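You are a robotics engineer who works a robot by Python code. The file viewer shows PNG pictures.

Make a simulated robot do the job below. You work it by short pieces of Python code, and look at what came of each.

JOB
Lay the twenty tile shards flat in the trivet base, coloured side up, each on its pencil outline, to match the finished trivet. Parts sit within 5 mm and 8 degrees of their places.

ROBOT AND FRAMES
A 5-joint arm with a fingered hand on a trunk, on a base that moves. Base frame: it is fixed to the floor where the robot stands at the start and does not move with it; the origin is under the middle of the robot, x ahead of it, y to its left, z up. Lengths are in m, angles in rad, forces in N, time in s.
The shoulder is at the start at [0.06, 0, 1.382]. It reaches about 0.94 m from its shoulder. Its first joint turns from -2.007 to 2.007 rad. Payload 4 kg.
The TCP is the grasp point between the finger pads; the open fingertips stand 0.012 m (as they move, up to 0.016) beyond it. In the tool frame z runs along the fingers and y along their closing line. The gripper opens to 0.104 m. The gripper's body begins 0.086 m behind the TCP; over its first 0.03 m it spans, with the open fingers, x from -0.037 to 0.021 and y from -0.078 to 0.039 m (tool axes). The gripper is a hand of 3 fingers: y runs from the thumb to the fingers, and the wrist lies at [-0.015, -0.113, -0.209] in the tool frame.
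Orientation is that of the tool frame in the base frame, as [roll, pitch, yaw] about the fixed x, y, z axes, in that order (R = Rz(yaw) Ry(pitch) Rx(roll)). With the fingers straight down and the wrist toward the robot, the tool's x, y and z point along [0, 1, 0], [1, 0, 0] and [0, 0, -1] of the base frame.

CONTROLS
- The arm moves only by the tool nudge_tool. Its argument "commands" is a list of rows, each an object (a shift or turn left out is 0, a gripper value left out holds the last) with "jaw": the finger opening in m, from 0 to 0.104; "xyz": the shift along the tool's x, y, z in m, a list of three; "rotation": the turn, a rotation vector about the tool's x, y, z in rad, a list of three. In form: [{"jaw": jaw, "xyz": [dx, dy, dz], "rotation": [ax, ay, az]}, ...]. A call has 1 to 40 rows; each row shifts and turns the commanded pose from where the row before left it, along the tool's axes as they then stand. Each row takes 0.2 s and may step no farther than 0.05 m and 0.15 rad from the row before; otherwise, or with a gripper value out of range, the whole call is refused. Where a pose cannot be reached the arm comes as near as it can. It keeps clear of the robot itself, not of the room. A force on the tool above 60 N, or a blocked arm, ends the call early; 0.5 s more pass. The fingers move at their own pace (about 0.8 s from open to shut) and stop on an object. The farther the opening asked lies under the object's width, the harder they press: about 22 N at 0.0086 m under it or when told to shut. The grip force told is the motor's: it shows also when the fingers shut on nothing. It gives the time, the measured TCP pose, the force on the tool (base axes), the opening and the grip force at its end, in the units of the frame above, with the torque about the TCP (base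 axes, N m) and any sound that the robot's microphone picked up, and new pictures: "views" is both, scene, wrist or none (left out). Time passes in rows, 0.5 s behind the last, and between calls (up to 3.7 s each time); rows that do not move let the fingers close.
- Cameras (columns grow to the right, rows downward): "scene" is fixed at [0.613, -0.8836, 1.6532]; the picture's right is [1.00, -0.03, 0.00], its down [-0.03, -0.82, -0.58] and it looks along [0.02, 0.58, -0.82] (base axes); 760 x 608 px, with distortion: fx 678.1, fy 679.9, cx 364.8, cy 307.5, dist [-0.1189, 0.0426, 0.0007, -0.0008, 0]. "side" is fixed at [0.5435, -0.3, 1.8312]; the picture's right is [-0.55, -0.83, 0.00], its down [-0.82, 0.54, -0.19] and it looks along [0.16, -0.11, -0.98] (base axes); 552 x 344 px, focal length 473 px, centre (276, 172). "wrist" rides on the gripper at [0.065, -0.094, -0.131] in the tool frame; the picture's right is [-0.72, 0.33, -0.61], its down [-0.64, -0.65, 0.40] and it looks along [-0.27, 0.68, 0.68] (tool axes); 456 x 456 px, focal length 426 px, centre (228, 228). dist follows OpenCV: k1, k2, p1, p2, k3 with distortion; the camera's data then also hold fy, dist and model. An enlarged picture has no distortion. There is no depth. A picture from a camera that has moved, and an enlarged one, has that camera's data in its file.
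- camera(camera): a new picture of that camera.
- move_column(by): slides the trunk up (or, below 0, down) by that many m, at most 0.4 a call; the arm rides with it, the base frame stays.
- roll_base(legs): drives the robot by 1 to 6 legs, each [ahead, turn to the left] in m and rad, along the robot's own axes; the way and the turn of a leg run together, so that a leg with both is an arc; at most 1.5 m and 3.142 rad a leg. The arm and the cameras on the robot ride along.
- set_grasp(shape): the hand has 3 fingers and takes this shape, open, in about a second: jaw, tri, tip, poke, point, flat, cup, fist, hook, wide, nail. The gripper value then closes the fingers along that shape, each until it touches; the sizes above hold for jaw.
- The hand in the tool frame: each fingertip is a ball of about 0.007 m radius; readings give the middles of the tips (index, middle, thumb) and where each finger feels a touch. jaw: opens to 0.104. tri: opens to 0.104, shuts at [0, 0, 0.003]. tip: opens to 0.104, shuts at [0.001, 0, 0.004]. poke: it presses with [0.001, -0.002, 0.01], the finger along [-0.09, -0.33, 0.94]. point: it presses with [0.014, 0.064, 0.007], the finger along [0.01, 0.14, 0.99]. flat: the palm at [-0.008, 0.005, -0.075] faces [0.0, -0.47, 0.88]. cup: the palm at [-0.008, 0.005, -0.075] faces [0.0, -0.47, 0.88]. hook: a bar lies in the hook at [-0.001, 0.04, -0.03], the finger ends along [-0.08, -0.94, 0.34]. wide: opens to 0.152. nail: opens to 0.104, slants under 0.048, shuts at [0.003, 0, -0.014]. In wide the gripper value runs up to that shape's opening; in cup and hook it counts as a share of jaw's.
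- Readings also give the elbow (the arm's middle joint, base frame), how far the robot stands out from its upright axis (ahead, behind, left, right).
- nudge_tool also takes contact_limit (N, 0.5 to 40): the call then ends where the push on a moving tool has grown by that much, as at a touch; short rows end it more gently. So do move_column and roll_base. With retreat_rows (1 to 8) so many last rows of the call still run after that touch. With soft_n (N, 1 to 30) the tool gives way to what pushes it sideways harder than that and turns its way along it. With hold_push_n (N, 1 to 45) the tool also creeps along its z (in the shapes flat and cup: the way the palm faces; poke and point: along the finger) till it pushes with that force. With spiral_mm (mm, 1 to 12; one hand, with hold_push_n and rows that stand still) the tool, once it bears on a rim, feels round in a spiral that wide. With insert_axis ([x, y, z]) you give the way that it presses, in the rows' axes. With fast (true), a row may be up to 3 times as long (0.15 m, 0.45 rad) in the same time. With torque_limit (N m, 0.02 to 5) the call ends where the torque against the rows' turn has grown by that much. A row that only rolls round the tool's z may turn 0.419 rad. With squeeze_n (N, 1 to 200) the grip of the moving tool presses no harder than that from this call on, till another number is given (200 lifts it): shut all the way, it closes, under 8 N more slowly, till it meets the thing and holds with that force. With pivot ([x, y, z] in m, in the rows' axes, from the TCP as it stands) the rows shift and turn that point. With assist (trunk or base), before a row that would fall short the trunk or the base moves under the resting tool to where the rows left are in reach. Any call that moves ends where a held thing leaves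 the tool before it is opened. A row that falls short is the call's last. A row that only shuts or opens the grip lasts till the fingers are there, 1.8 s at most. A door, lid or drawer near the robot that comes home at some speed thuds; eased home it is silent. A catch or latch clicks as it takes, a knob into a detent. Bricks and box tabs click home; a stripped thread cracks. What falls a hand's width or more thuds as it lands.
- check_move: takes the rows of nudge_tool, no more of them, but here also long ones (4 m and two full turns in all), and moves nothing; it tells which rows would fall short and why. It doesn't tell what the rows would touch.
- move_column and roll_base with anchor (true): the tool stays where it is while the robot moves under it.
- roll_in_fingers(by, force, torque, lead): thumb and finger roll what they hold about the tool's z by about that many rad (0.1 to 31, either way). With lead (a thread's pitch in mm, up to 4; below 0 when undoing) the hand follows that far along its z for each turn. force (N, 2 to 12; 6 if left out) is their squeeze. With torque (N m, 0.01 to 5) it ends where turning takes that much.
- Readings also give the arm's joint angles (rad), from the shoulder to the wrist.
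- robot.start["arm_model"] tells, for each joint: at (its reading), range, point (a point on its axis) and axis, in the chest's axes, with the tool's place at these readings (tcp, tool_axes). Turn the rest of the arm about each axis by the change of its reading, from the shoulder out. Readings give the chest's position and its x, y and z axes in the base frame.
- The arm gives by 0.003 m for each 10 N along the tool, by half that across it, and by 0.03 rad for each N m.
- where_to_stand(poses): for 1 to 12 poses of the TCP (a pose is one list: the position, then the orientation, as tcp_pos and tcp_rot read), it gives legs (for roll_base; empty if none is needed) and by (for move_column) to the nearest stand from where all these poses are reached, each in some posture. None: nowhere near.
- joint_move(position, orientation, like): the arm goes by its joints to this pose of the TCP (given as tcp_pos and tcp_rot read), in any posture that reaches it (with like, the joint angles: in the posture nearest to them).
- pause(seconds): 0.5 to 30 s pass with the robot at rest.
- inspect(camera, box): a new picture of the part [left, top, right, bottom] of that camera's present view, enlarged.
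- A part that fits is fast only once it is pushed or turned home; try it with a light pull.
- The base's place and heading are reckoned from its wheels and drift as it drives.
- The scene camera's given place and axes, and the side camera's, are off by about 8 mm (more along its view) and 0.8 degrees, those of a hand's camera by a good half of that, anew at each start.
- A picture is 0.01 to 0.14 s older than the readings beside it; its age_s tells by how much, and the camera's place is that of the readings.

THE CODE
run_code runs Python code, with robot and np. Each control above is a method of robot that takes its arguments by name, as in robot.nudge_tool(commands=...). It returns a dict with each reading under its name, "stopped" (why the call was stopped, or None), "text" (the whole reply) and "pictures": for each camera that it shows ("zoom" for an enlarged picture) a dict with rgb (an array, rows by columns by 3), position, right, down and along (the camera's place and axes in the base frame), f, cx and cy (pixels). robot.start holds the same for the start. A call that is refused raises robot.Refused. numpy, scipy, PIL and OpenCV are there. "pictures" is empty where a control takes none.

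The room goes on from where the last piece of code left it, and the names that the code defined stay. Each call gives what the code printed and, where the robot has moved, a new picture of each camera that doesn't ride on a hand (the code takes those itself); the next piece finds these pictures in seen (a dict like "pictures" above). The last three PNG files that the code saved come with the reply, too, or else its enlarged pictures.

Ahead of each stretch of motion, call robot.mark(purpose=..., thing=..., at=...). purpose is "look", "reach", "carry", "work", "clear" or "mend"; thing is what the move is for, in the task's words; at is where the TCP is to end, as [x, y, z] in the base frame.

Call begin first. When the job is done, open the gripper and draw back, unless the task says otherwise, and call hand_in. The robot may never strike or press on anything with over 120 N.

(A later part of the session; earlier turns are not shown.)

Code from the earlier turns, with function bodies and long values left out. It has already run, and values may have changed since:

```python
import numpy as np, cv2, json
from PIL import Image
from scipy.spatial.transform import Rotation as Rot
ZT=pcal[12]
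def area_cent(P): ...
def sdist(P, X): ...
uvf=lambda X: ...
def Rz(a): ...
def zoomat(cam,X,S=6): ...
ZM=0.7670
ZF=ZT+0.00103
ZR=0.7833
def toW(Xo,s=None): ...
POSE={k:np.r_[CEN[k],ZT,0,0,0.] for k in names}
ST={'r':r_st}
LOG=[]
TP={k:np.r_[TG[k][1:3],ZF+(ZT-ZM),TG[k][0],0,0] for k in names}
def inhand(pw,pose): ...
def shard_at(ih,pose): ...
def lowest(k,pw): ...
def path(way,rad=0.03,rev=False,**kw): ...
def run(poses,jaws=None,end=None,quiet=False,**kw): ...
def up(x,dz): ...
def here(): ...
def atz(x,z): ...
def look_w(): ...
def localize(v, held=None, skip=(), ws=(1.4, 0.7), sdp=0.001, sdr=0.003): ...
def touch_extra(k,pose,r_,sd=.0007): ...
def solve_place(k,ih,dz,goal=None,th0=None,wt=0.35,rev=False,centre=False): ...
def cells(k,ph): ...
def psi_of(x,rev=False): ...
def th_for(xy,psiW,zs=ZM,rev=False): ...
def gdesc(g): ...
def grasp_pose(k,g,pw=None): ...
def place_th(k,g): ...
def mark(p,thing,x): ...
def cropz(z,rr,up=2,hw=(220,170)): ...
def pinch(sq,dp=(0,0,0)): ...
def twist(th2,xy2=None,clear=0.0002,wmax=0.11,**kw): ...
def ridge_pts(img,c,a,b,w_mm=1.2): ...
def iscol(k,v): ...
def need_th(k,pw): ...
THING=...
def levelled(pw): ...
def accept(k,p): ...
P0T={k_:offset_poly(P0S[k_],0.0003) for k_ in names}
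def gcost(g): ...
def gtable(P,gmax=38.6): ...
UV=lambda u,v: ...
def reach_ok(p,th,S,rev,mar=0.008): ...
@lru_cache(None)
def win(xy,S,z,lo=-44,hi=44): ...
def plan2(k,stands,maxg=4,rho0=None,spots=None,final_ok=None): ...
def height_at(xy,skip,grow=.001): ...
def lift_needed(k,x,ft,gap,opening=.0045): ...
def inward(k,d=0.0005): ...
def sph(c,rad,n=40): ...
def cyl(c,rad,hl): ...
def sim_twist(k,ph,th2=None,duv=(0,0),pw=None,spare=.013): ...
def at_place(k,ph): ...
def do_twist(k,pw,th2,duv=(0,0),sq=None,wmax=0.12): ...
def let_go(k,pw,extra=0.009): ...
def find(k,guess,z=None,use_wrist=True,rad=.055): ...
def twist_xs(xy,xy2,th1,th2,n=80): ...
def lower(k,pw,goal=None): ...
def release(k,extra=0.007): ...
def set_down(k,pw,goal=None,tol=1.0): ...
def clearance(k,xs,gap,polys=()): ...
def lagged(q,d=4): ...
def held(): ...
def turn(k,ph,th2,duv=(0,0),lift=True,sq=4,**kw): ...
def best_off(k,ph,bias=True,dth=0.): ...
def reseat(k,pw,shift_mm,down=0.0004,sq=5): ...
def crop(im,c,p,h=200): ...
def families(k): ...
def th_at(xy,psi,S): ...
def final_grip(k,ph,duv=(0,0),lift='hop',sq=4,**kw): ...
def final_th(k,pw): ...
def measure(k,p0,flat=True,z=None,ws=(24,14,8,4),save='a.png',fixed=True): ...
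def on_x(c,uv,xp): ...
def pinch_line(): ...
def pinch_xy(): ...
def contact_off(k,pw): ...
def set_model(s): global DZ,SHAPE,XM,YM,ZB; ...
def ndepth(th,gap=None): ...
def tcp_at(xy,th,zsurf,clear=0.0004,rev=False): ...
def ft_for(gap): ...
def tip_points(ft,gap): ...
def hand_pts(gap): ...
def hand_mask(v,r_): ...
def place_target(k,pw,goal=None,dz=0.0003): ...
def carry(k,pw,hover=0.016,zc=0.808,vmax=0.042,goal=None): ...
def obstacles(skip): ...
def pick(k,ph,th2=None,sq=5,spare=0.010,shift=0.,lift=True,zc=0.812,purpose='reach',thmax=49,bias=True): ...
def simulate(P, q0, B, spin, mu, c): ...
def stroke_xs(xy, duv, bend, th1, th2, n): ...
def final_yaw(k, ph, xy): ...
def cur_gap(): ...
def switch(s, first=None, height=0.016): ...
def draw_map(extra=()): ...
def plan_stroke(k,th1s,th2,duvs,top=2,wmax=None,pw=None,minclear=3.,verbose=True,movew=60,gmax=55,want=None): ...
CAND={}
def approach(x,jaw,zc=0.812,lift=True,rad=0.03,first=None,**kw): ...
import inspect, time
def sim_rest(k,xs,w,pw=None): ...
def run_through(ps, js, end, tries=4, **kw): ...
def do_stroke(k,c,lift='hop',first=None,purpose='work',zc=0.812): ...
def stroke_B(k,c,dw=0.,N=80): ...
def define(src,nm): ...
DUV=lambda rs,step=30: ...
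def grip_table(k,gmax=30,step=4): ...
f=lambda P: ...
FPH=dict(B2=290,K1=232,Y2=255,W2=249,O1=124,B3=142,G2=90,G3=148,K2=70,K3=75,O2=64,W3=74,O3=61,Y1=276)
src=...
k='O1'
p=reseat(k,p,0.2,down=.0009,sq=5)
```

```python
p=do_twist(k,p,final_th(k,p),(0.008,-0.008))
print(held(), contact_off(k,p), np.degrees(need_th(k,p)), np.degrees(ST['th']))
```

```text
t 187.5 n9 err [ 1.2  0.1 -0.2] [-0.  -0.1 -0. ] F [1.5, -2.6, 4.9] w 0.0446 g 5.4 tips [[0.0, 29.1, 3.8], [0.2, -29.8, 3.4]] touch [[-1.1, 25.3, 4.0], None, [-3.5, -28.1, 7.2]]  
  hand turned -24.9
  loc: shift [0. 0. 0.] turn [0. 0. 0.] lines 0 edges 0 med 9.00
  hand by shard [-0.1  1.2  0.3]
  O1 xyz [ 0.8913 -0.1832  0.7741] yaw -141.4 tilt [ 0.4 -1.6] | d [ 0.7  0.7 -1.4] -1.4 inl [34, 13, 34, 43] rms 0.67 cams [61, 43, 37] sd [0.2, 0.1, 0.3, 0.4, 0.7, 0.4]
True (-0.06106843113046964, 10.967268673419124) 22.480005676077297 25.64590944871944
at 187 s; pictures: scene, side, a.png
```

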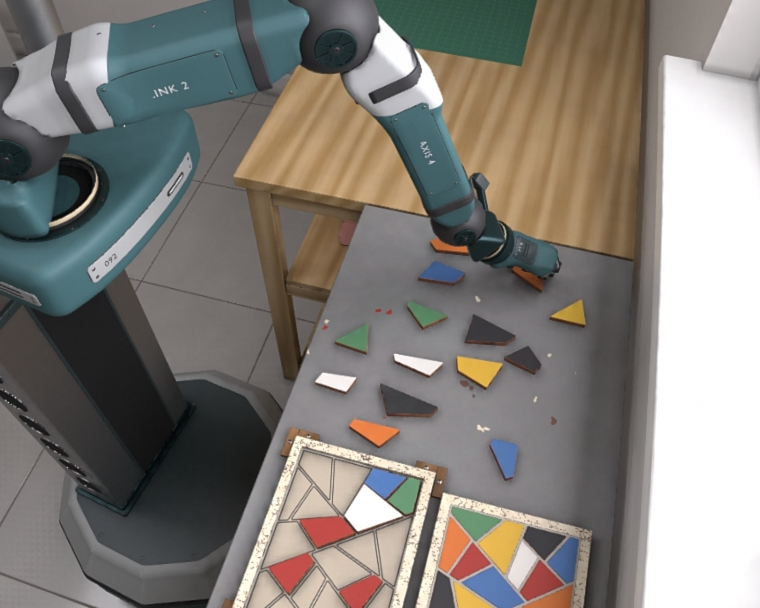

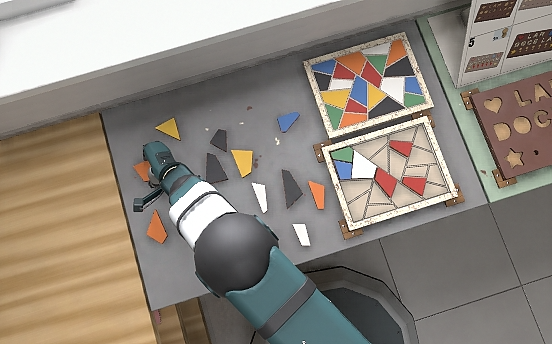

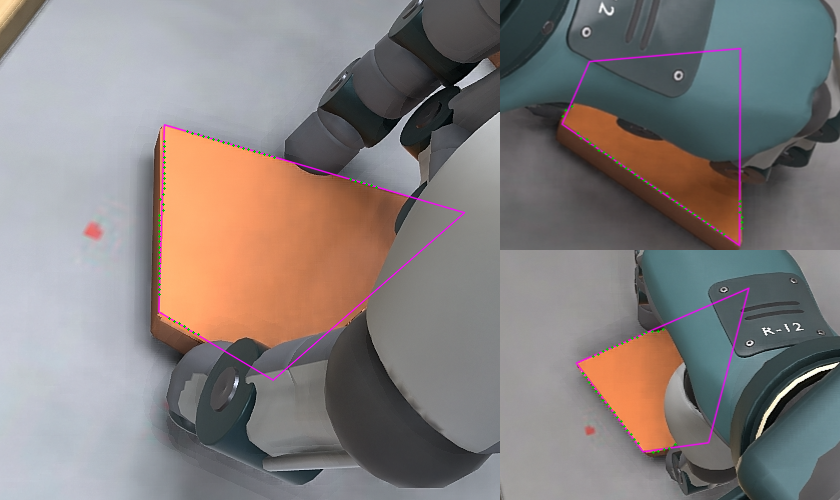

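```python
def lift_test(k,pw,dz=.012,dth=0.):
    h=here(); q=pw.copy(); q[2]=ZT; q[4:]=0; ih=inhand(q,ST['cmd']); x=up(h,dz)
    mark('carry',THING[k],x); r=run(path([x],vmax=.005,v0=.25,v1=.4),end=x)
    if r['stopped'] or not held(): print('LOST'); return None
    p=measure(k,shard_at(ih,ST['cmd']),flat=False); print('  lowest over mat %.1f'%((lowest(k,p)-ZM)*1e3)); return p
p1=lift_test(k,p)
```

```text
t 188.7 n5 err [ 1.1 -0.3 -1. ] [-0.  -0.2 -0.1] F [-1.0, -1.9, -0.2] w 0.0441 g 4.8 tips [[-0.5, 28.6, 4.4], [0.2, -29.8, 3.4]] touch [[-0.7, 24.2, 3.5], None, [-1.8, -23.6, 2.7]]  
  loc: shift [0. 0. 0.] turn [0. 0. 0.] lines 0 edges 0 med 9.00
  hand by shard [-0.9  0.5 -0.7]
  O1 xyz [ 0.8906 -0.1841  0.784 ] yaw -141.8 tilt [13.5 -6.8] | d [-0.7 -0.9 -3.8] -0.5 inl [47, 7, 35, 44] rms 0.82 cams [62, 51, 39] sd [0.2, 0.2, 0.3, 0.4, 1.1, 0.6]
  lowest over mat -0.0
at 189 s; pictures: scene, side, a.png
```

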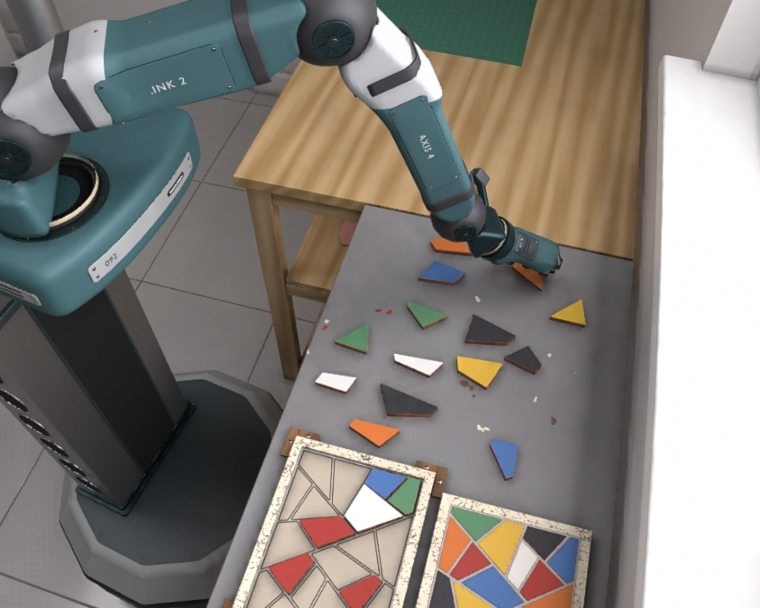

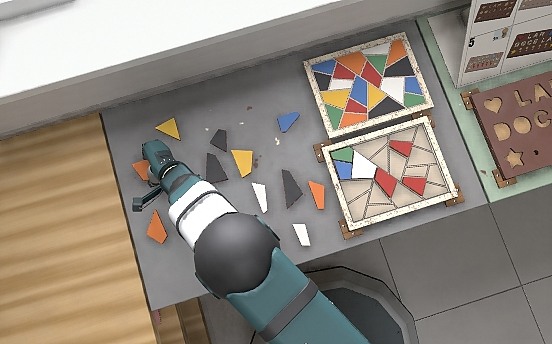

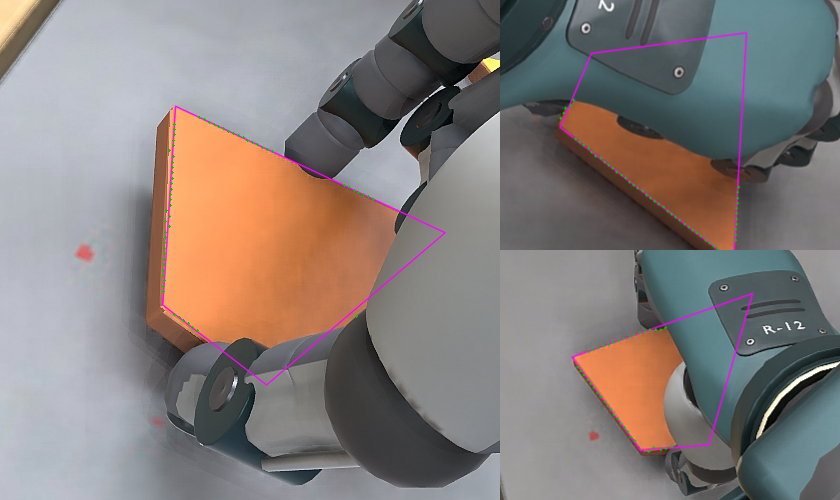

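```python
def pads_on(k,pw):
    P,R=ST['v']['pose']; ft=np.array(ST['r']['fingertips'])[::2]; Q=toW(P+ft@R.T)
    Rs=Rot.from_rotvec(np.r_[pw[4:],0]).as_matrix()@Rz(pw[3]); q=(Q-pw[:3])@Rs
    print('  balls in shard frame',np.round(q*1e3,1).tolist(),'dist to side',np.round(sdist(P0T[k],q[:,:2])*1e3,1))
    t=ST['r']['touch']; T=np.array([t[0],t[2]]); qt=(toW(P+T@R.T)-pw[:3])@Rs; print('  touches',np.round(qt*1e3,1).tolist(),np.round(sdist(P0T[k],qt[:,:2])*1e3,1))
    d=qt[0,:2]-qt[1,:2]; d/=np.linalg.norm(d); n=np.array([-d[1],d[0]]); print('  touch line off CoM %.1f'%((qt[0,:2]-area_cent(P0T[k])[1])@n*1e3))
pads_on(k,p1)
for (c_,r_) in LOG:
    if r_['gripper_force']>2 and r_.get('touch') and r_['touch'][0] is not None and r_['tcp_pos'][2]>.778: print(r_['time_s'],r_['shape'],r_['gripper_width'],r_['gripper_force'],np.round(np.array(r_['fingertips'])[::2]*1e3,1).tolist(),[None if a is None else np.round(np.array(a)*1e3,1).tolist() for a in r_['touch'][::2]])
```

```text
  balls in shard frame [[-13.1, 18.9, 1.1], [17.2, -31.1, 4.0]] dist to side [3.2 7.1]
  touches [[-10.5, 15.3, 2.1], [15.7, -24.7, 4.2]] [-1.2  0.7]
  touch line off CoM 0.4
22.8 tip 0.0413 4.8 [[0.4, 27.6, 3.4], [-1.4, -31.7, 3.5]] [[1.2, 22.3, 3.6], [0.1, -26.2, 5.1]]
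23.8 tip 0.0417 4.4 [[0.4, 27.6, 3.4], [-0.7, -30.6, 3.3]] [[0.8, 22.2, 4.8], [2.5, -26.1, 5.3]]
39.4 tip 0.0216 2.4 [[-0.5, 18.5, 3.2], [-1.5, -21.5, 3.3]] [[-2.2, 14.1, 4.8], [-2.2, -15.5, 4.3]]
40.3 tip 0.0213 2.8 [[-0.5, 18.5, 3.2], [-1.5, -21.5, 3.3]] [[-1.9, 13.6, 3.6], [-2.6, -15.5, 3.8]]
49.4 tip 0.0363 7.3 [[0.3, 23.9, 4.1], [0.3, -26.4, 2.8]] [[1.6, 19.0, 3.8], [0.9, -20.2, 3.3]]
50.5 tip 0.0363 7.3 [[0.3, 23.9, 4.1], [0.3, -26.4, 2.8]] [[0.3, 19.5, 3.9], [0.8, -21.0, 3.1]]
83.4 tip 0.0198 3.6 [[0.0, 17.1, 4.0], [-0.2, -19.3, 2.7]] [[-0.6, 12.0, 3.3], [-1.1, -12.5, 4.0]]
84.6 tip 0.0198 2.8 [[0.0, 17.1, 4.0], [-0.2, -19.3, 2.7]] [[-1.2, 12.1, 4.2], [-1.3, -12.8, 3.6]]
113.5 tip 0.0283 3.6 [[0.6, 22.8, 3.8], [-0.5, -22.3, 2.6]] [[0.2, 18.2, 3.9], [-0.5, -16.2, 2.4]]
115.2 tip 0.0299 2.3 [[0.6, 22.8, 3.8], [-0.5, -22.3, 2.6]] [[0.2, 16.5, 2.7], [-2.1, -16.6, 3.4]]
116.3 tip 0.0299 2.5 [[0.6, 22.8, 3.8], [-0.5, -22.3, 2.6]] [[-0.1, 16.7, 2.9], [-1.4, -16.0, 3.8]]
116.8 tip 0.0299 2.6 [[0.6, 22.8, 3.8], [-0.5, -22.3, 2.6]] [[-0.1, 16.4, 2.8], [-2.0, -15.8, 3.0]]
142.4 nail 0.0222 2.9 [[1.9, 18.1, -13.4], [1.8, -20.6, -14.3]] [[-1.0, 13.0, -9.9], [0.4, -14.3, -14.3]]
188.7 tip 0.0441 4.8 [[-0.5, 28.6, 4.4], [0.2, -29.8, 3.4]] [[-0.7, 24.2, 3.5], [-1.8, -23.6, 2.7]]
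at 189 s; pictures: none, as the robot has not moved
```

```python
zs=[zoomat(cam,p1[:3],S=6) for cam in('scene','side')]
print([z_['rgb'].shape for z_ in zs])
Image.fromarray(np.hstack([cv2.resize(z_['rgb'],None,fx=600/z_['rgb'].shape[0],fy=600/z_['rgb'].shape[0]) for z_ in zs])).save('a.png')
Image.fromarray(ST['v']['rgb']).save('b.png')
```

```text
[(607, 760, 3), (344, 552, 3)]
at 189 s; pictures: a.png, b.png
```

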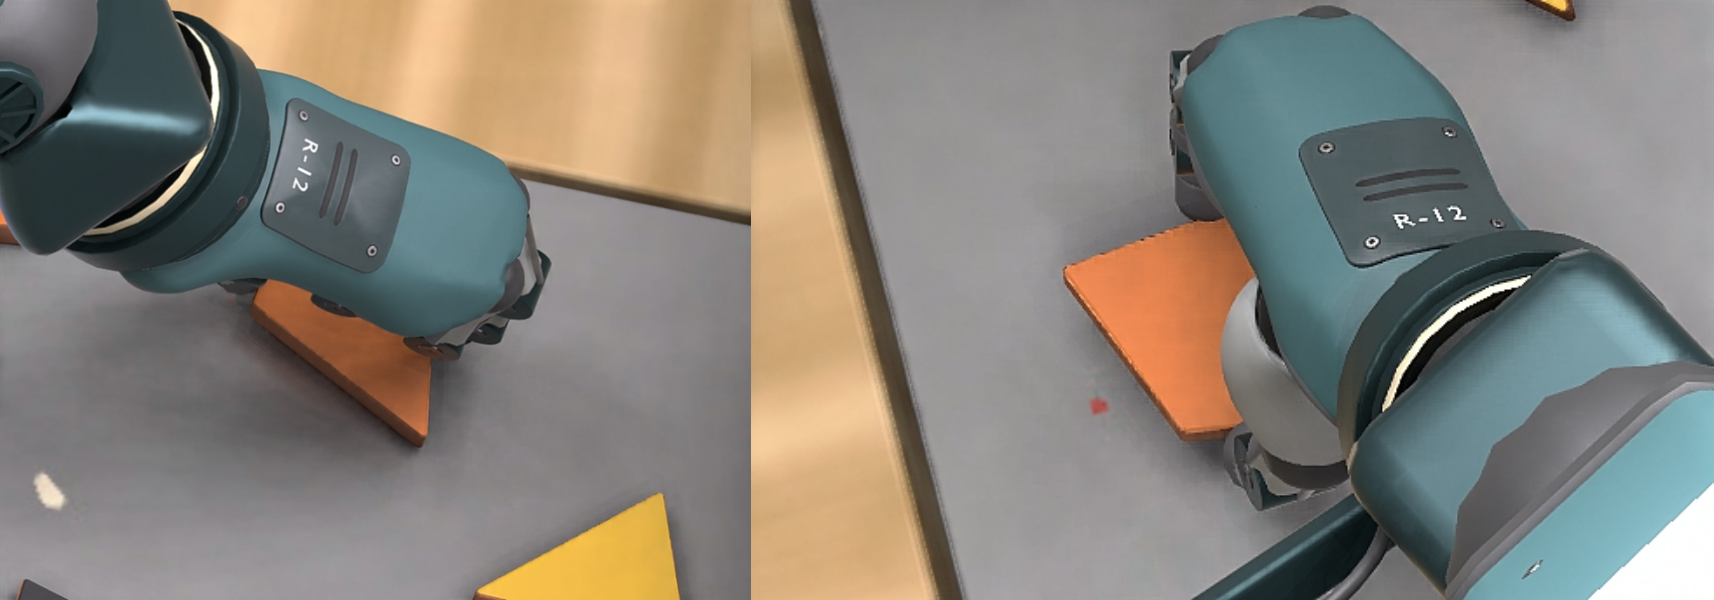

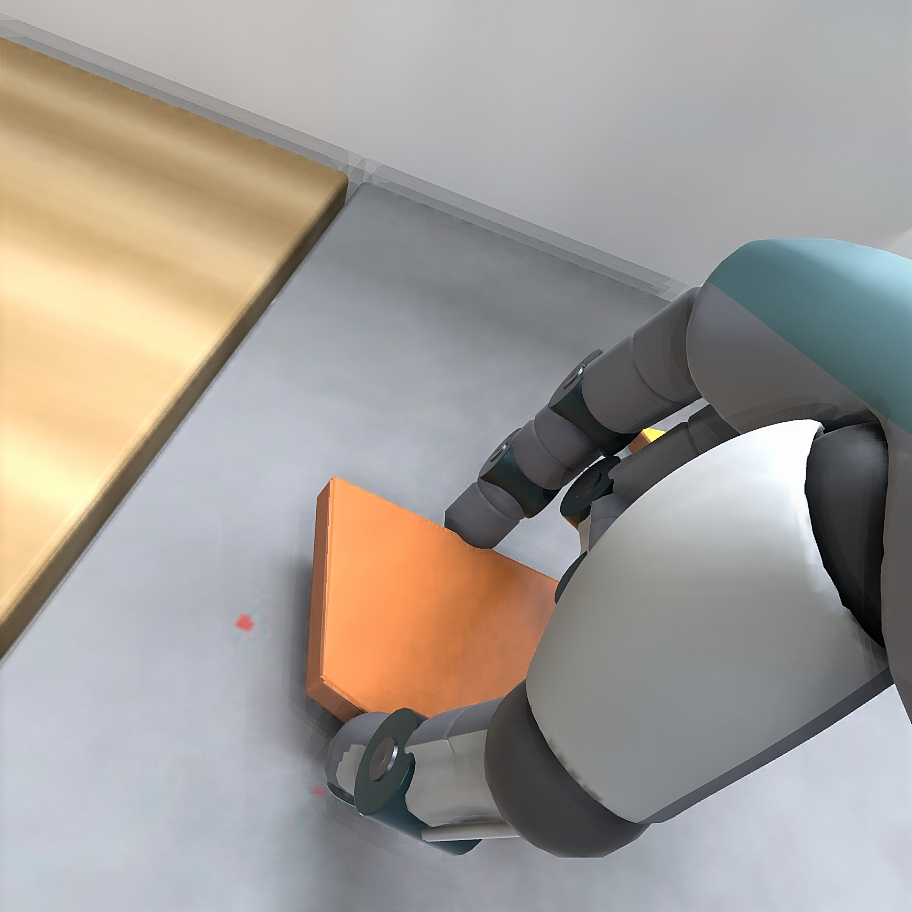

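```python
h=here(); ih=inhand(p1,ST['cmd']); x=up(h,.012)
mark('carry',THING[k],x); r=run(path([x],vmax=.005,v0=.3,v1=.4),end=x)
p2=measure(k,shard_at(ih,ST['cmd']),flat=False); print('  lowest over mat %.1f'%((lowest(k,p2)-ZM)*1e3)); pads_on(k,p2)
```

```text
t 190.2 n5 err [ 1.5  0.6 -1.2] [-0.  -0.2 -0.1] F [0.2, -0.5, -1.2] w 0.0445 g 5.5 tips [[-0.2, 28.2, 3.8], [-1.5, -29.9, 2.8]] touch [[-1.1, 23.9, 4.5], None, [-0.9, -25.1, 3.1]]  
  loc: shift [0. 0. 0.] turn [0. 0. 0.] lines 0 edges 0 med 9.00
  hand by shard [-1.1  1.1 -0.3]
  O1 xyz [ 0.8902 -0.1838  0.7959] yaw -140.3 tilt [13.3 -7.6] | d [-0.4  0.4 -0.1] 1.6 inl [47, 10, 35, 41] rms 0.89 cams [62, 52, 39] sd [0.2, 0.2, 0.2, 0.4, 1.3, 0.6]
  lowest over mat 12.4
  balls in shard frame [[-13.0, 18.7, 1.8], [17.4, -30.8, 5.2]] dist to side [3. 7.]
  touches [[-10.2, 15.4, 1.2], [14.4, -27.0, 4.8]] [-1.4  2.3]
  touch line off CoM 1.1
at 190 s; pictures: scene, side, a.png
```

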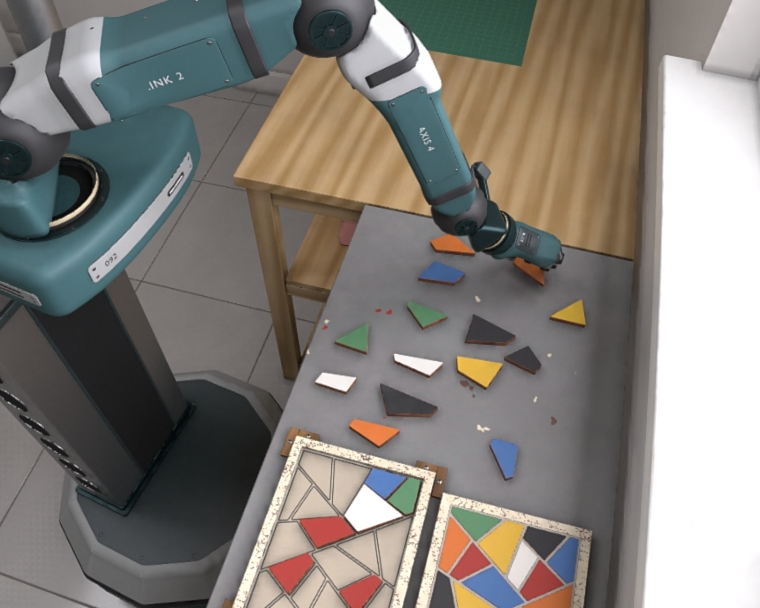

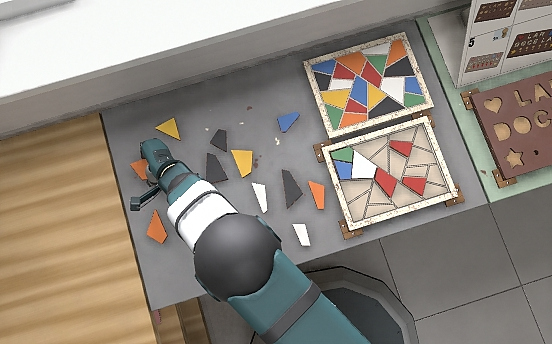

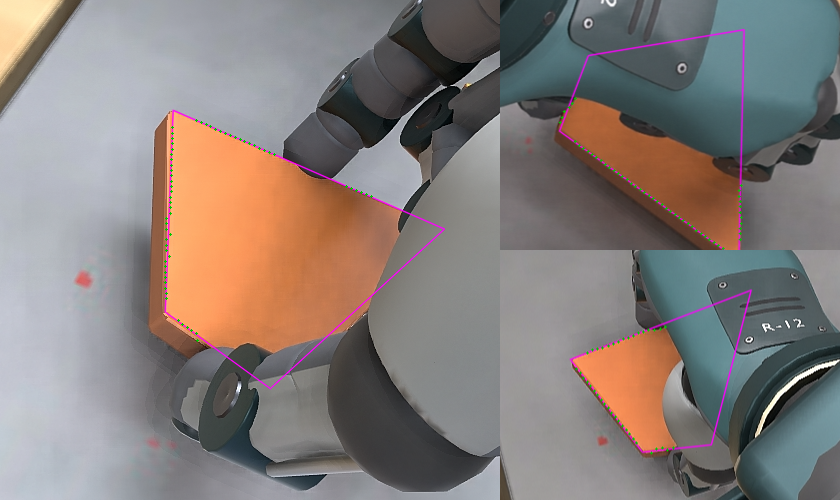

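```python
def carry2(k,pw,hover=.022,clear=.024,vmax=.042,goal=None):
    pl,a=levelled(pw); ih=inhand(pl,ST['cmd']); iht=inhand(pw,ST['cmd']); h=here()
    x,s_=solve_place(k,ih,hover,th0=h[3],goal=goal,centre=True,wt=.05); x[4]=0
    zc=max(h[2]+(ZM+clear-lowest(k,pw)),h[2]); z2=max(zc,x[2]+.004)
    print('  swing %.1f, th %.1f -> %.1f, z %.4f %.4f %.4f'%(np.degrees(a),np.degrees(h[3]),np.degrees(x[3]),h[2],zc,x[2]))
    ps=path(([atz(h,zc)] if zc>h[2]+.002 else [])+[atz(x,z2),x],rad=.012,vmax=vmax,acc=.22,v0=.06,v1=.1)
    mark('carry',THING[k],up(x,-hover)); r=run(ps,end=x); ST['ih']=ih
    if r['stopped']: return None
    p=measure(k,shard_at(iht,ST['cmd']),flat=False); print('  lowest over floor %.1f'%((lowest(k,p)-ZF)*1e3)); pads_on(k,p); return p
print((ZF-ZM)*1e3,(ZR-ZM)*1e3)
p3=carry2(k,p2,goal=inward(k))
```

```text
9.81358381877373 16.299999999999983
  swing -15.1, th 25.6 -> 24.1, z 0.7956 0.8072 0.8073
t 194.6 n20 err [-0.6 -0.7  1. ] [-0. -0. -0.] F [-0.1, 0.8, -0.2] w 0.0424 g 5.0 tips [[-0.2, 28.2, 3.8], [0.6, -30.4, 2.6]] touch [[-0.7, 25.5, 4.6], None, [0.3, -24.5, 2.5]]  
  loc: shift [-1.1 -1.   0.4] turn [-0.14 -0.02  0.04] lines 336 edges 85 med 0.14
  O1 xyz [ 0.5108 -0.6287  0.8119] yaw 156.6 tilt [  2.5 -12.4] | d [-1.2 -0.9  4.3] -0.9 inl [64, 13, 37, 67] rms 0.77 cams [65, 99, 64] sd [0.1, 0.1, 0.2, 0.2, 0.5, 0.4]
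  lowest over floor 18.3
  balls in shard frame [[-13.0, 20.4, -0.1], [17.2, -30.0, 0.3]] dist to side [4.2 6.2]
  touches [[-11.3, 18.2, -1.0], [14.4, -24.8, 0.4]] [1.5 0.3]
  touch line off CoM 0.4
at 195 s; pictures: scene, side, a.png
```

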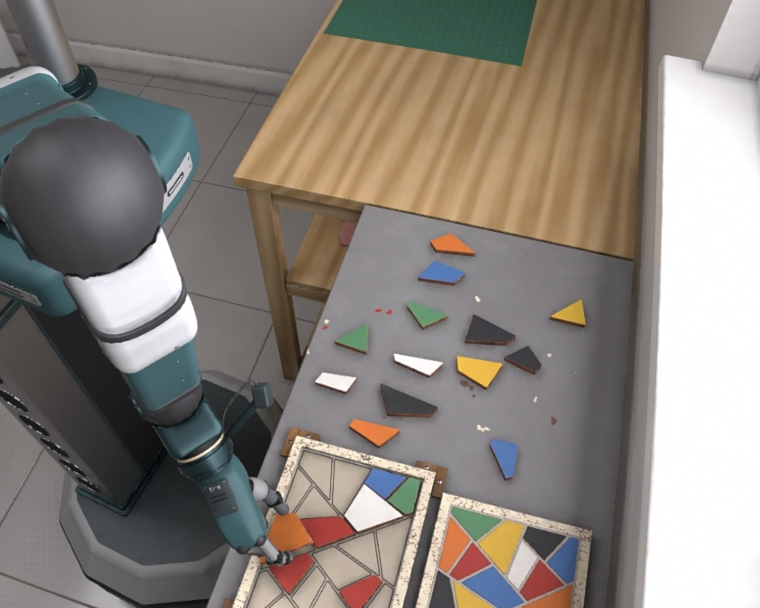

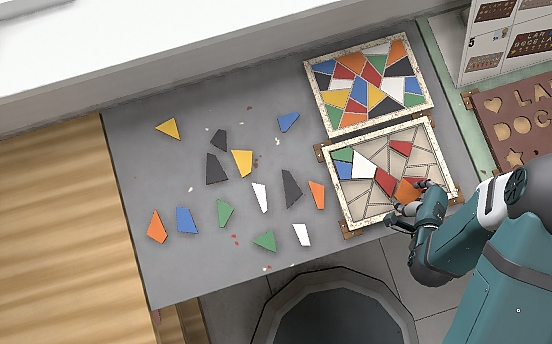

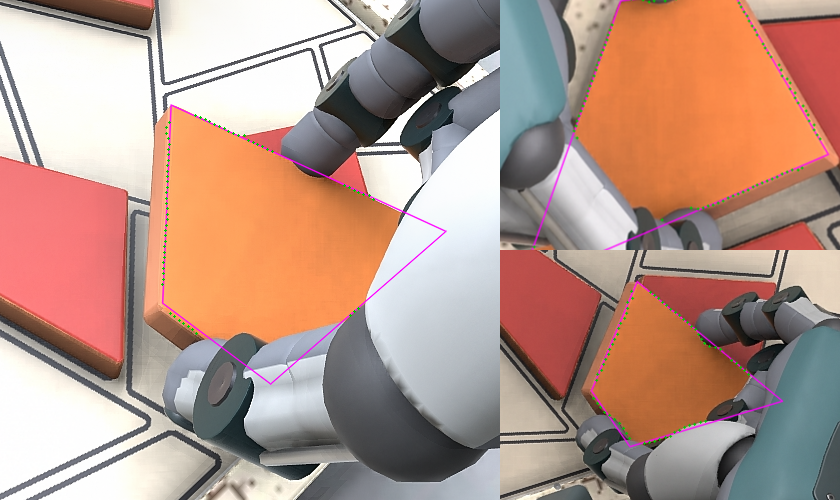

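```python
p4=lower(k,p3,TP[k].copy())
```

```text
swing -12.6 deg, th 24.1 -> 22.8, shift [ -0.4   0.9 -15.7] tips need [ 9.5 -0.2] bottom over floor at release 10.9 mm
t 195.8 n5 err [-0.4 -0.3  0.5] [ 0.1  0.  -0.1] F [0.4, -0.4, -0.5] w 0.0430 g 5.1 tips [[-0.2, 28.2, 3.8], [0.6, -30.4, 2.6]] touch [[-0.7, 24.9, 4.1], None, [-0.5, -23.9, 3.4]]  
  loc: shift [-1.2 -1.1  0.1] turn [ 0.04 -0.01 -0.1 ] lines 346 edges 98 med 0.19
  O1 xyz [ 0.5106 -0.6277  0.7963] yaw 158.5 tilt [  4.6 -10.8] | d [0.1 0.  0.2] 0.4 inl [69, 10, 23, 68] rms 0.81 cams [58, 97, 60] sd [0.1, 0.1, 0.2, 0.2, 0.6, 0.4]
  held: off goal [0.2 0.1 0.3] lowest 2.6
at 196 s; pictures: scene, side, a.png
```

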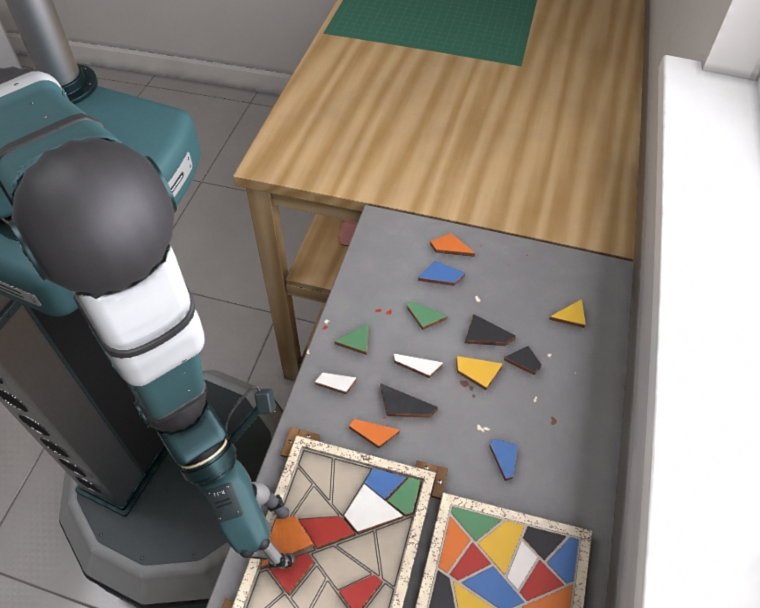

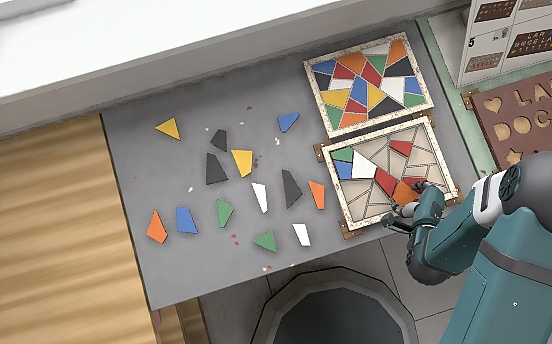

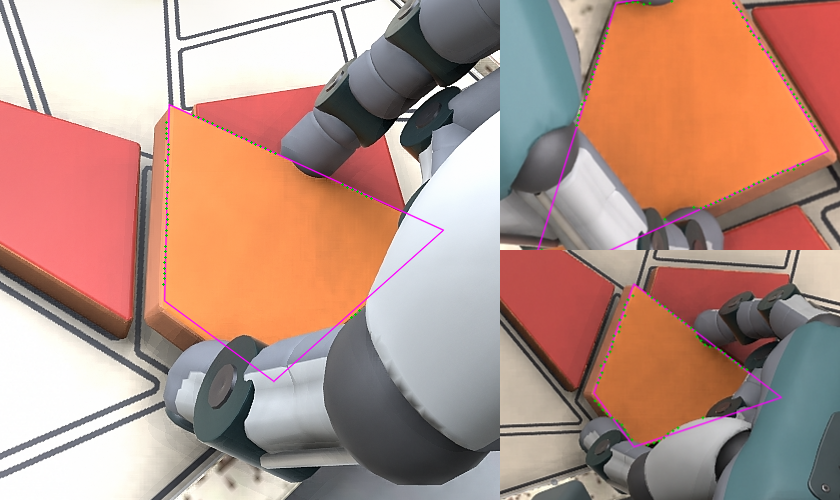

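```python
p=release(k)
if p is not None: accept(k,p)
```

```text
t 197.1 n1 err [-0.6 -0.3  0.3] [ 0.1  0.  -0.1] F [0.2, 0.6, 0.7] w 0.0551 g 0.1 tips [[0.0, 34.2, 4.1], [0.5, -35.4, 3.1]]   {'mean force': [0.12, -0.06, 0.08]}
  loc: shift [-1.4 -1.1 -0. ] turn [ 0.04  0.01 -0.11] lines 347 edges 113 med 0.22
  O1 xyz [ 0.511  -0.6274  0.7857] yaw 157.9 tilt [0.7 0.2] | d [0.5 0.3 0.2] -0.0 inl [76, 29, 6, 94] rms 0.61 cams [78, 97, 67] sd [0.1, 0.1, 0.1, 0.2, 0.4, 0.5]
  released: off [0.5 0.3 0.2] -0.0 deg
  loc: shift [-1.4 -1.1 -0. ] turn [ 0.04  0.01 -0.1 ] lines 347 edges 113 med 0.22
  O1 xyz [ 0.511  -0.6274  0.7856] yaw 158.0 tilt [ 0.1 -0. ] | d [ 0.  0. -0.] 0.0 inl [77, 35, 6, 92] rms 0.67 cams [79, 97, 68] sd [0.1, 0.1, 0.1, 0.2, 0.2, 0.2]
O1 placed, off [0.5 0.4] mm 0.0 deg 7
at 197 s; pictures: scene, side, a.png
```

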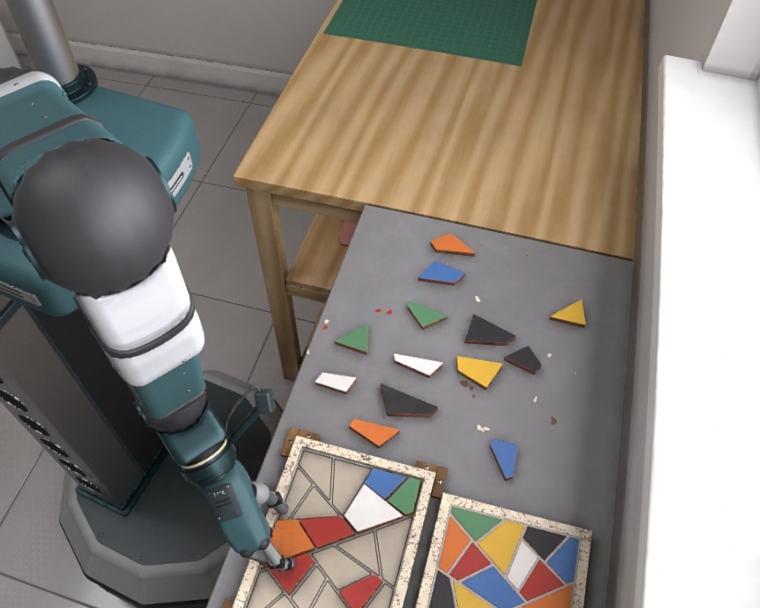

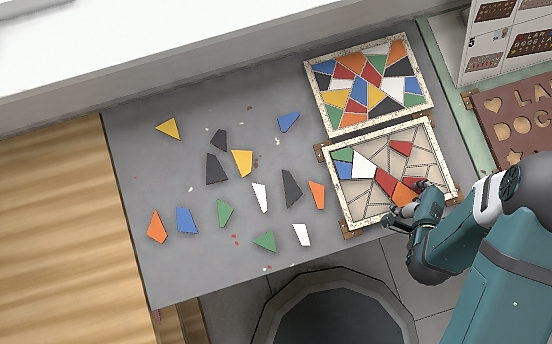

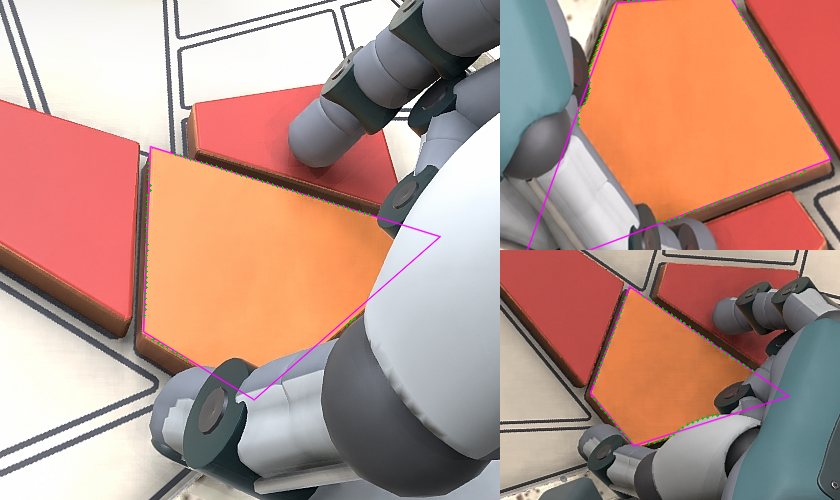

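```python
ST['comw']=1
for ph in(230,233,236):
    for duv in((0,0),(0,.025),(.02,.02)): sim_twist('K1',ph,None,duv,spare=.010)
    at_place('K1',ph)
ST['comw']=0
for k_ in('K1','Y2','W2','B3','G2','G3','B2'): print(k_,'ideal yaw here %.0f (now %.0f)'%(np.degrees(final_yaw(k_,FPH[k_],POSE[k_][:2])[0]),np.degrees(POSE[k_][3])),np.round(uvf(POSE[k_][None,:2]),3))
for k_ in ('Y2','W2','Y1'):
    CAND[k_]=plan_stroke(k_,[46,39,32,25,18,8],-46,DUV((.03,.05)),top=3)
draw_map()
```

```text
K1 230 g 12 com 1.0 mar 5.3 w 42.1 th 60->-12 yaw 75->143 reach True open [('thumb-K2', 0.1), ('mPIP-mat', 3.0)] sweep [('mPIP-mat', 2.2), ('thumb-K2', 3.8)]
K1 230 g 12 com 1.0 mar 5.3 w 42.1 th 60->-12 yaw 75->143 reach True open [('thumb-K2', 0.1), ('mPIP-mat', 3.0)] sweep [('mPIP-mat', 2.2), ('thumb-K2', 3.8)]
K1 230 g 12 com 1.0 mar 5.3 w 42.1 th 60->-12 yaw 75->141 reach True open [('thumb-K2', 0.1), ('mPIP-mat', 3.0)] sweep [('mPIP-mat', 2.2), ('thumb-K2', 3.8)]
   place K1 230 g 12 com 1.0 mar 5.3 w 42.1 th -12 lift [6. 0.] reach True
K1 233 g 12 com 0.7 mar 6.7 w 42.1 th 51->-15 yaw 75->143 reach True open [('thumb-K2', 0.5), ('mPIP-mat', 8.5)] sweep [('thumb-K2', 4.9), ('mPIP-mat', 7.7)]
K1 233 g 12 com 0.7 mar 6.7 w 42.1 th 51->-15 yaw 75->143 reach True open [('thumb-K2', 0.5), ('mPIP-mat', 8.5)] sweep [('thumb-K2', 5.0), ('mPIP-mat', 7.7)]
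K1 233 g 12 com 0.7 mar 6.7 w 42.1 th 51->-15 yaw 75->141 reach True open [('thumb-K2', 0.5), ('mPIP-mat', 8.5)] sweep [('thumb-K2', 5.0), ('mPIP-mat', 7.7)]
   place K1 233 g 12 com 0.7 mar 6.7 w 42.1 th -15 lift [4.5 0. ] reach True
K1 236 g 16 com 0.4 mar 7.3 w 42.6 th 45->-17 yaw 75->143 reach True open [('thumb-K2', 1.5), ('tIP-K2', 11.5)] sweep [('thumb-K2', 4.6), ('tIP-K2', 11.6)]
K1 236 g 16 com 0.4 mar 7.3 w 42.6 th 45->-17 yaw 75->143 reach True open [('thumb-K2', 1.5), ('tIP-K2', 11.5)] sweep [('thumb-K2', 4.6), ('tIP-K2', 11.6)]
K1 236 g 16 com 0.4 mar 7.3 w 42.6 th 45->-17 yaw 75->141 reach True open [('thumb-K2', 1.5), ('tIP-K2', 11.5)] sweep [('thumb-K2', 4.6), ('tIP-K2', 11.6)]
   place K1 236 g 16 com 0.4 mar 7.3 w 42.6 th -17 lift [4.1 0. ] reach True
K1 ideal yaw here -217 (now 75) [[0.249 0.324]]
Y2 ideal yaw here -256 (now 0) [[0.35  0.266]]
W2 ideal yaw here -237 (now 0) [[0.301 0.17 ]]
B3 ideal yaw here -143 (now 0) [[0.122 0.167]]
G2 ideal yaw here -113 (now 0) [[0.21  0.159]]
G3 ideal yaw here -165 (now -0) [[0.284 0.068]]
B2 ideal yaw here -283 (now 71) [[0.412 0.321]]
  Y2 th 25>-46 duv (50, 0) off 6 w 47 e(2, 3) g 51 hand 74 rot [77. 72. 82. 77. 86.] mar 5.6 spread 2.6 ('shard-B2', 3.5)
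  Y2 th 25>-46 duv (50, 0) off 4 w 50 e(2, 3) g 51 hand 74 rot [77. 73. 82. 77. 86.] mar 3.4 spread 2.8 ('thumb-K3', 4.6)
  Y2 th 25>-46 duv (43, -25) off 10 w 41 e(2, 3) g 52 hand 75 rot [72. 66. 78. 72. 83.] mar 13.2 spread 2.4 ('thumb-K3', 4.2)
   blocked {'shard-B2': 6, 'thumb-K3': 1}
  W2 th 8>-46 duv (0, -50) off -2 w 67 e(2, 0) g 29 hand 63 rot [68. 64. 72. 68. 88.] mar 0.0 spread 5.9 ('thumb-W3', 4.3)
  W2 th 8>-46 duv (-15, -26) off -2 w 67 e(2, 0) g 29 hand 63 rot [60. 49. 65. 61. 71.] mar 0.0 spread 5.5 ('iDIP-G2', 4.6)
  W2 th 8>-46 duv (25, -43) off -2 w 67 e(2, 0) g 29 hand 59 rot [41. 35. 57. 34. 54.] mar 3.7 spread 10.5 ('thumb-W3', 3.9)
   blocked {'index-G2': 1, 'thumb-K3': 6}
  Y1 th 18>-46 duv (43, 25) off -0 w 40 e(1, 2) g 44 hand 67 rot [69. 65. 74. 69. 78.] mar 5.8 spread 2.5 ('iDIP-mat', 9.9)
  Y1 th 18>-46 duv (43, 25) off 2 w 38 e(1, 2) g 44 hand 67 rot [69. 64. 74. 68. 78.] mar 8.0 spread 2.2 ('iDIP-mat', 10.0)
  Y1 th 18>-46 duv (25, 43) off 2 w 38 e(1, 2) g 44 hand 68 rot [73. 66. 80. 66. 83.] mar 6.0 spread 2.5 ('iDIP-mat', 10.0)
at 197 s; pictures: a.png
```

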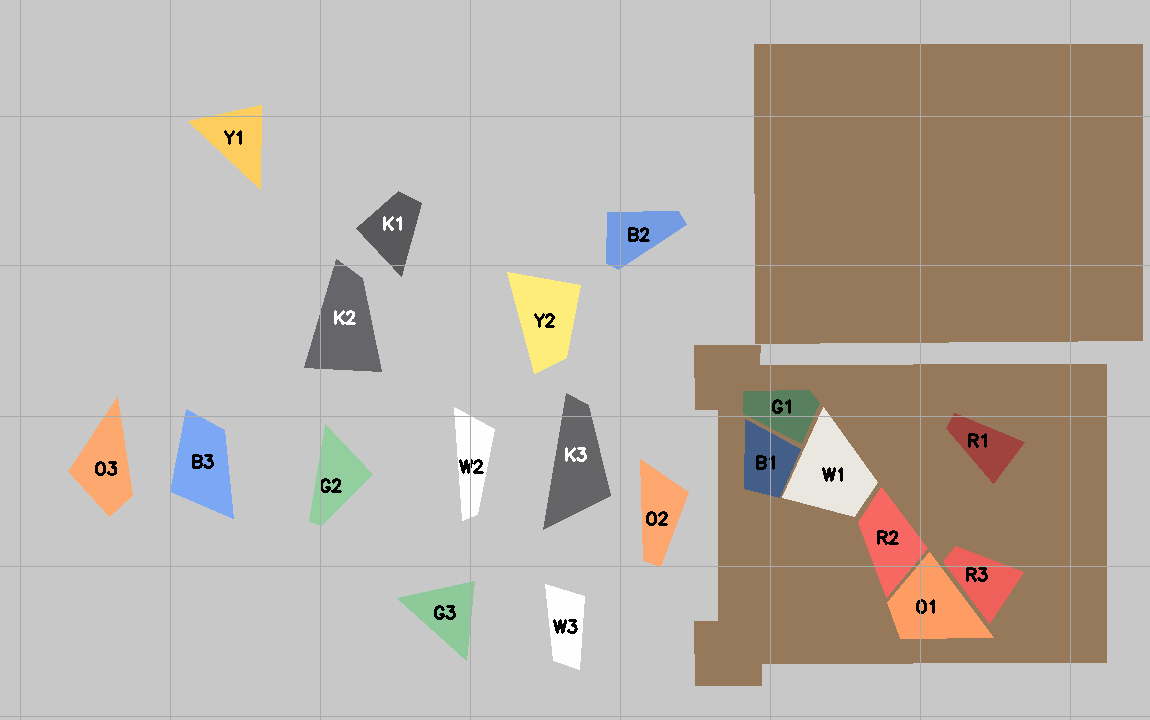

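```python
CAND['Y2']=plan_stroke('Y2',[35,30,25],-47,[(.043,-.02),(.05,-.012),(.04,-.01),(.045,-.03),(.055,-.02)],top=5)
for c in CAND['Y2']:
    set_model('nail'); sim_twist('Y2',255,None,(0,0),pw=c['poses'][-1],spare=.010); set_model('tip')
```

```text
Y2 th 25>-47 duv (55, -20) off 10 w 41 e(2, 3) g 52 hand 74 rot [75. 70. 80. 75. 85.] mar 11.7 spread 1.8 ('thumb-K3', 4.0)
  Y2 th 25>-47 duv (55, -20) off 12 w 39 e(2, 3) g 52 hand 74 rot [74. 69. 80. 74. 85.] mar 13.9 spread 1.4 ('thumb-K3', 5.9)
  Y2 th 25>-47 duv (50, -12) off 6 w 47 e(2, 3) g 51 hand 75 rot [75. 71. 80. 76. 85.] mar 7.1 spread 2.7 ('thumb-K3', 3.5)
  Y2 th 25>-47 duv (50, -12) off 8 w 44 e(2, 3) g 51 hand 75 rot [75. 70. 80. 75. 85.] mar 9.2 spread 2.4 ('thumb-K3', 5.4)
  Y2 th 30>-47 duv (55, -20) off 10 w 40 e(2, 3) g 46 hand 79 rot [75. 69. 80. 75. 85.] mar 12.0 spread 1.8 ('thumb-K3', 4.0)
   blocked {'thumb-K3': 5}
Y2 255 g 13 com 0.5 mar 20.6 w 37.2 th 8->-9 yaw 75->97 reach True open [('index-B2', 3.8), ('iDIP-B2', 5.4)] sweep [('index-B2', 1.3), ('iDIP-B2', 3.2)]
Y2 255 g 13 com 0.5 mar 20.6 w 37.2 th 8->-9 yaw 74->97 reach True open [('index-B2', 3.5), ('iDIP-B2', 5.4)] sweep [('index-B2', 0.5), ('iDIP-B2', 3.0)]
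Y2 255 g 13 com 0.5 mar 20.6 w 37.2 th 8->-9 yaw 75->98 reach True open [('index-B2', 0.6), ('thumb-K3', 4.4)] sweep [('index-B2', -0.9), ('iDIP-B2', 3.5)]
Y2 255 g 13 com 0.5 mar 20.6 w 37.2 th 8->-9 yaw 75->98 reach True open [('index-B2', -0.5), ('iDIP-B2', 4.2)] sweep [('index-B2', -1.8), ('iDIP-B2', 3.5)]
Y2 255 g 13 com 0.5 mar 20.6 w 37.2 th 8->-9 yaw 75->97 reach True open [('index-B2', 3.6), ('iDIP-B2', 5.4)] sweep [('index-B2', 1.2), ('iDIP-B2', 3.0)]
at 197 s; pictures: none, as the robot has not moved
```

```python
k='Y2'; p=do_stroke('Y2',CAND['Y2'][1],lift=True,zc=.815)
```

```text
t 200.2 n14 err [ 2.2  0.9 -1.3] [0.  0.1 0.1] F [0.8, -0.6, 0.3] w 0.0472 g 0.1 tips [[0.2, 30.7, 3.2], [-0.2, -32.0, 3.4]]   
  loc: shift [-0.4  0.  -0.4] turn [-0.01  0.02  0.01] lines 0 edges 13 med 0.27
t 205.0 n20 err [ 1.3 -0.2  0.1] [ 0.2  0.1 -0.2] F [0.3, -0.4, -0.5] w 0.0384 g 0.1 tips [[-0.2, 27.1, 4.1], [-0.5, -28.0, 3.1]]   
  loc: shift [ 0.4 -0.1 -0.1] turn [ 0.13  0.19 -0.07] lines 0 edges 38 med 0.57
code46:18: RuntimeWarning: Mean of empty slice.
  s=opt.least_squares(lambda q:np.maximum(sdist(P0S[k],(Q-q[:2])@R2(q[2])),0)*1e3,[*Q.mean(0),a],loss='soft_l1',x_scale=[.01,.01,.3])
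numpy/_core/_methods.py:136: RuntimeWarning: invalid value encountered in divide
  ret = um.true_divide(
Traceback (most recent call last):
  File "code104", line 2, in <module>
    k='Y2'; p=do_stroke('Y2',CAND['Y2'][1],lift=True,zc=.815)
              ~~~~~~~~~^^^^^^^^^^^^^^^^^^^^^^^^^^^^^^^^^^^^^^
  File "code84", line 24, in do_stroke
    POSE[k]=find(k,c['poses'][-1]); return POSE[k]
            ~~~~^^^^^^^^^^^^^^^^^^
  File "code46", line 18, in find
    s=opt.least_squares(lambda q:np.maximum(sdist(P0S[k],(Q-q[:2])@R2(q[2])),0)*1e3,[*Q.mean(0),a],loss='soft_l1',x_scale=[.01,.01,.3])
ValueError: Initial guess is outside of provided bounds
at 205 s; pictures: scene, side, 1246_zoom.png, 1247_zoom.png, 1248_zoom.png
```

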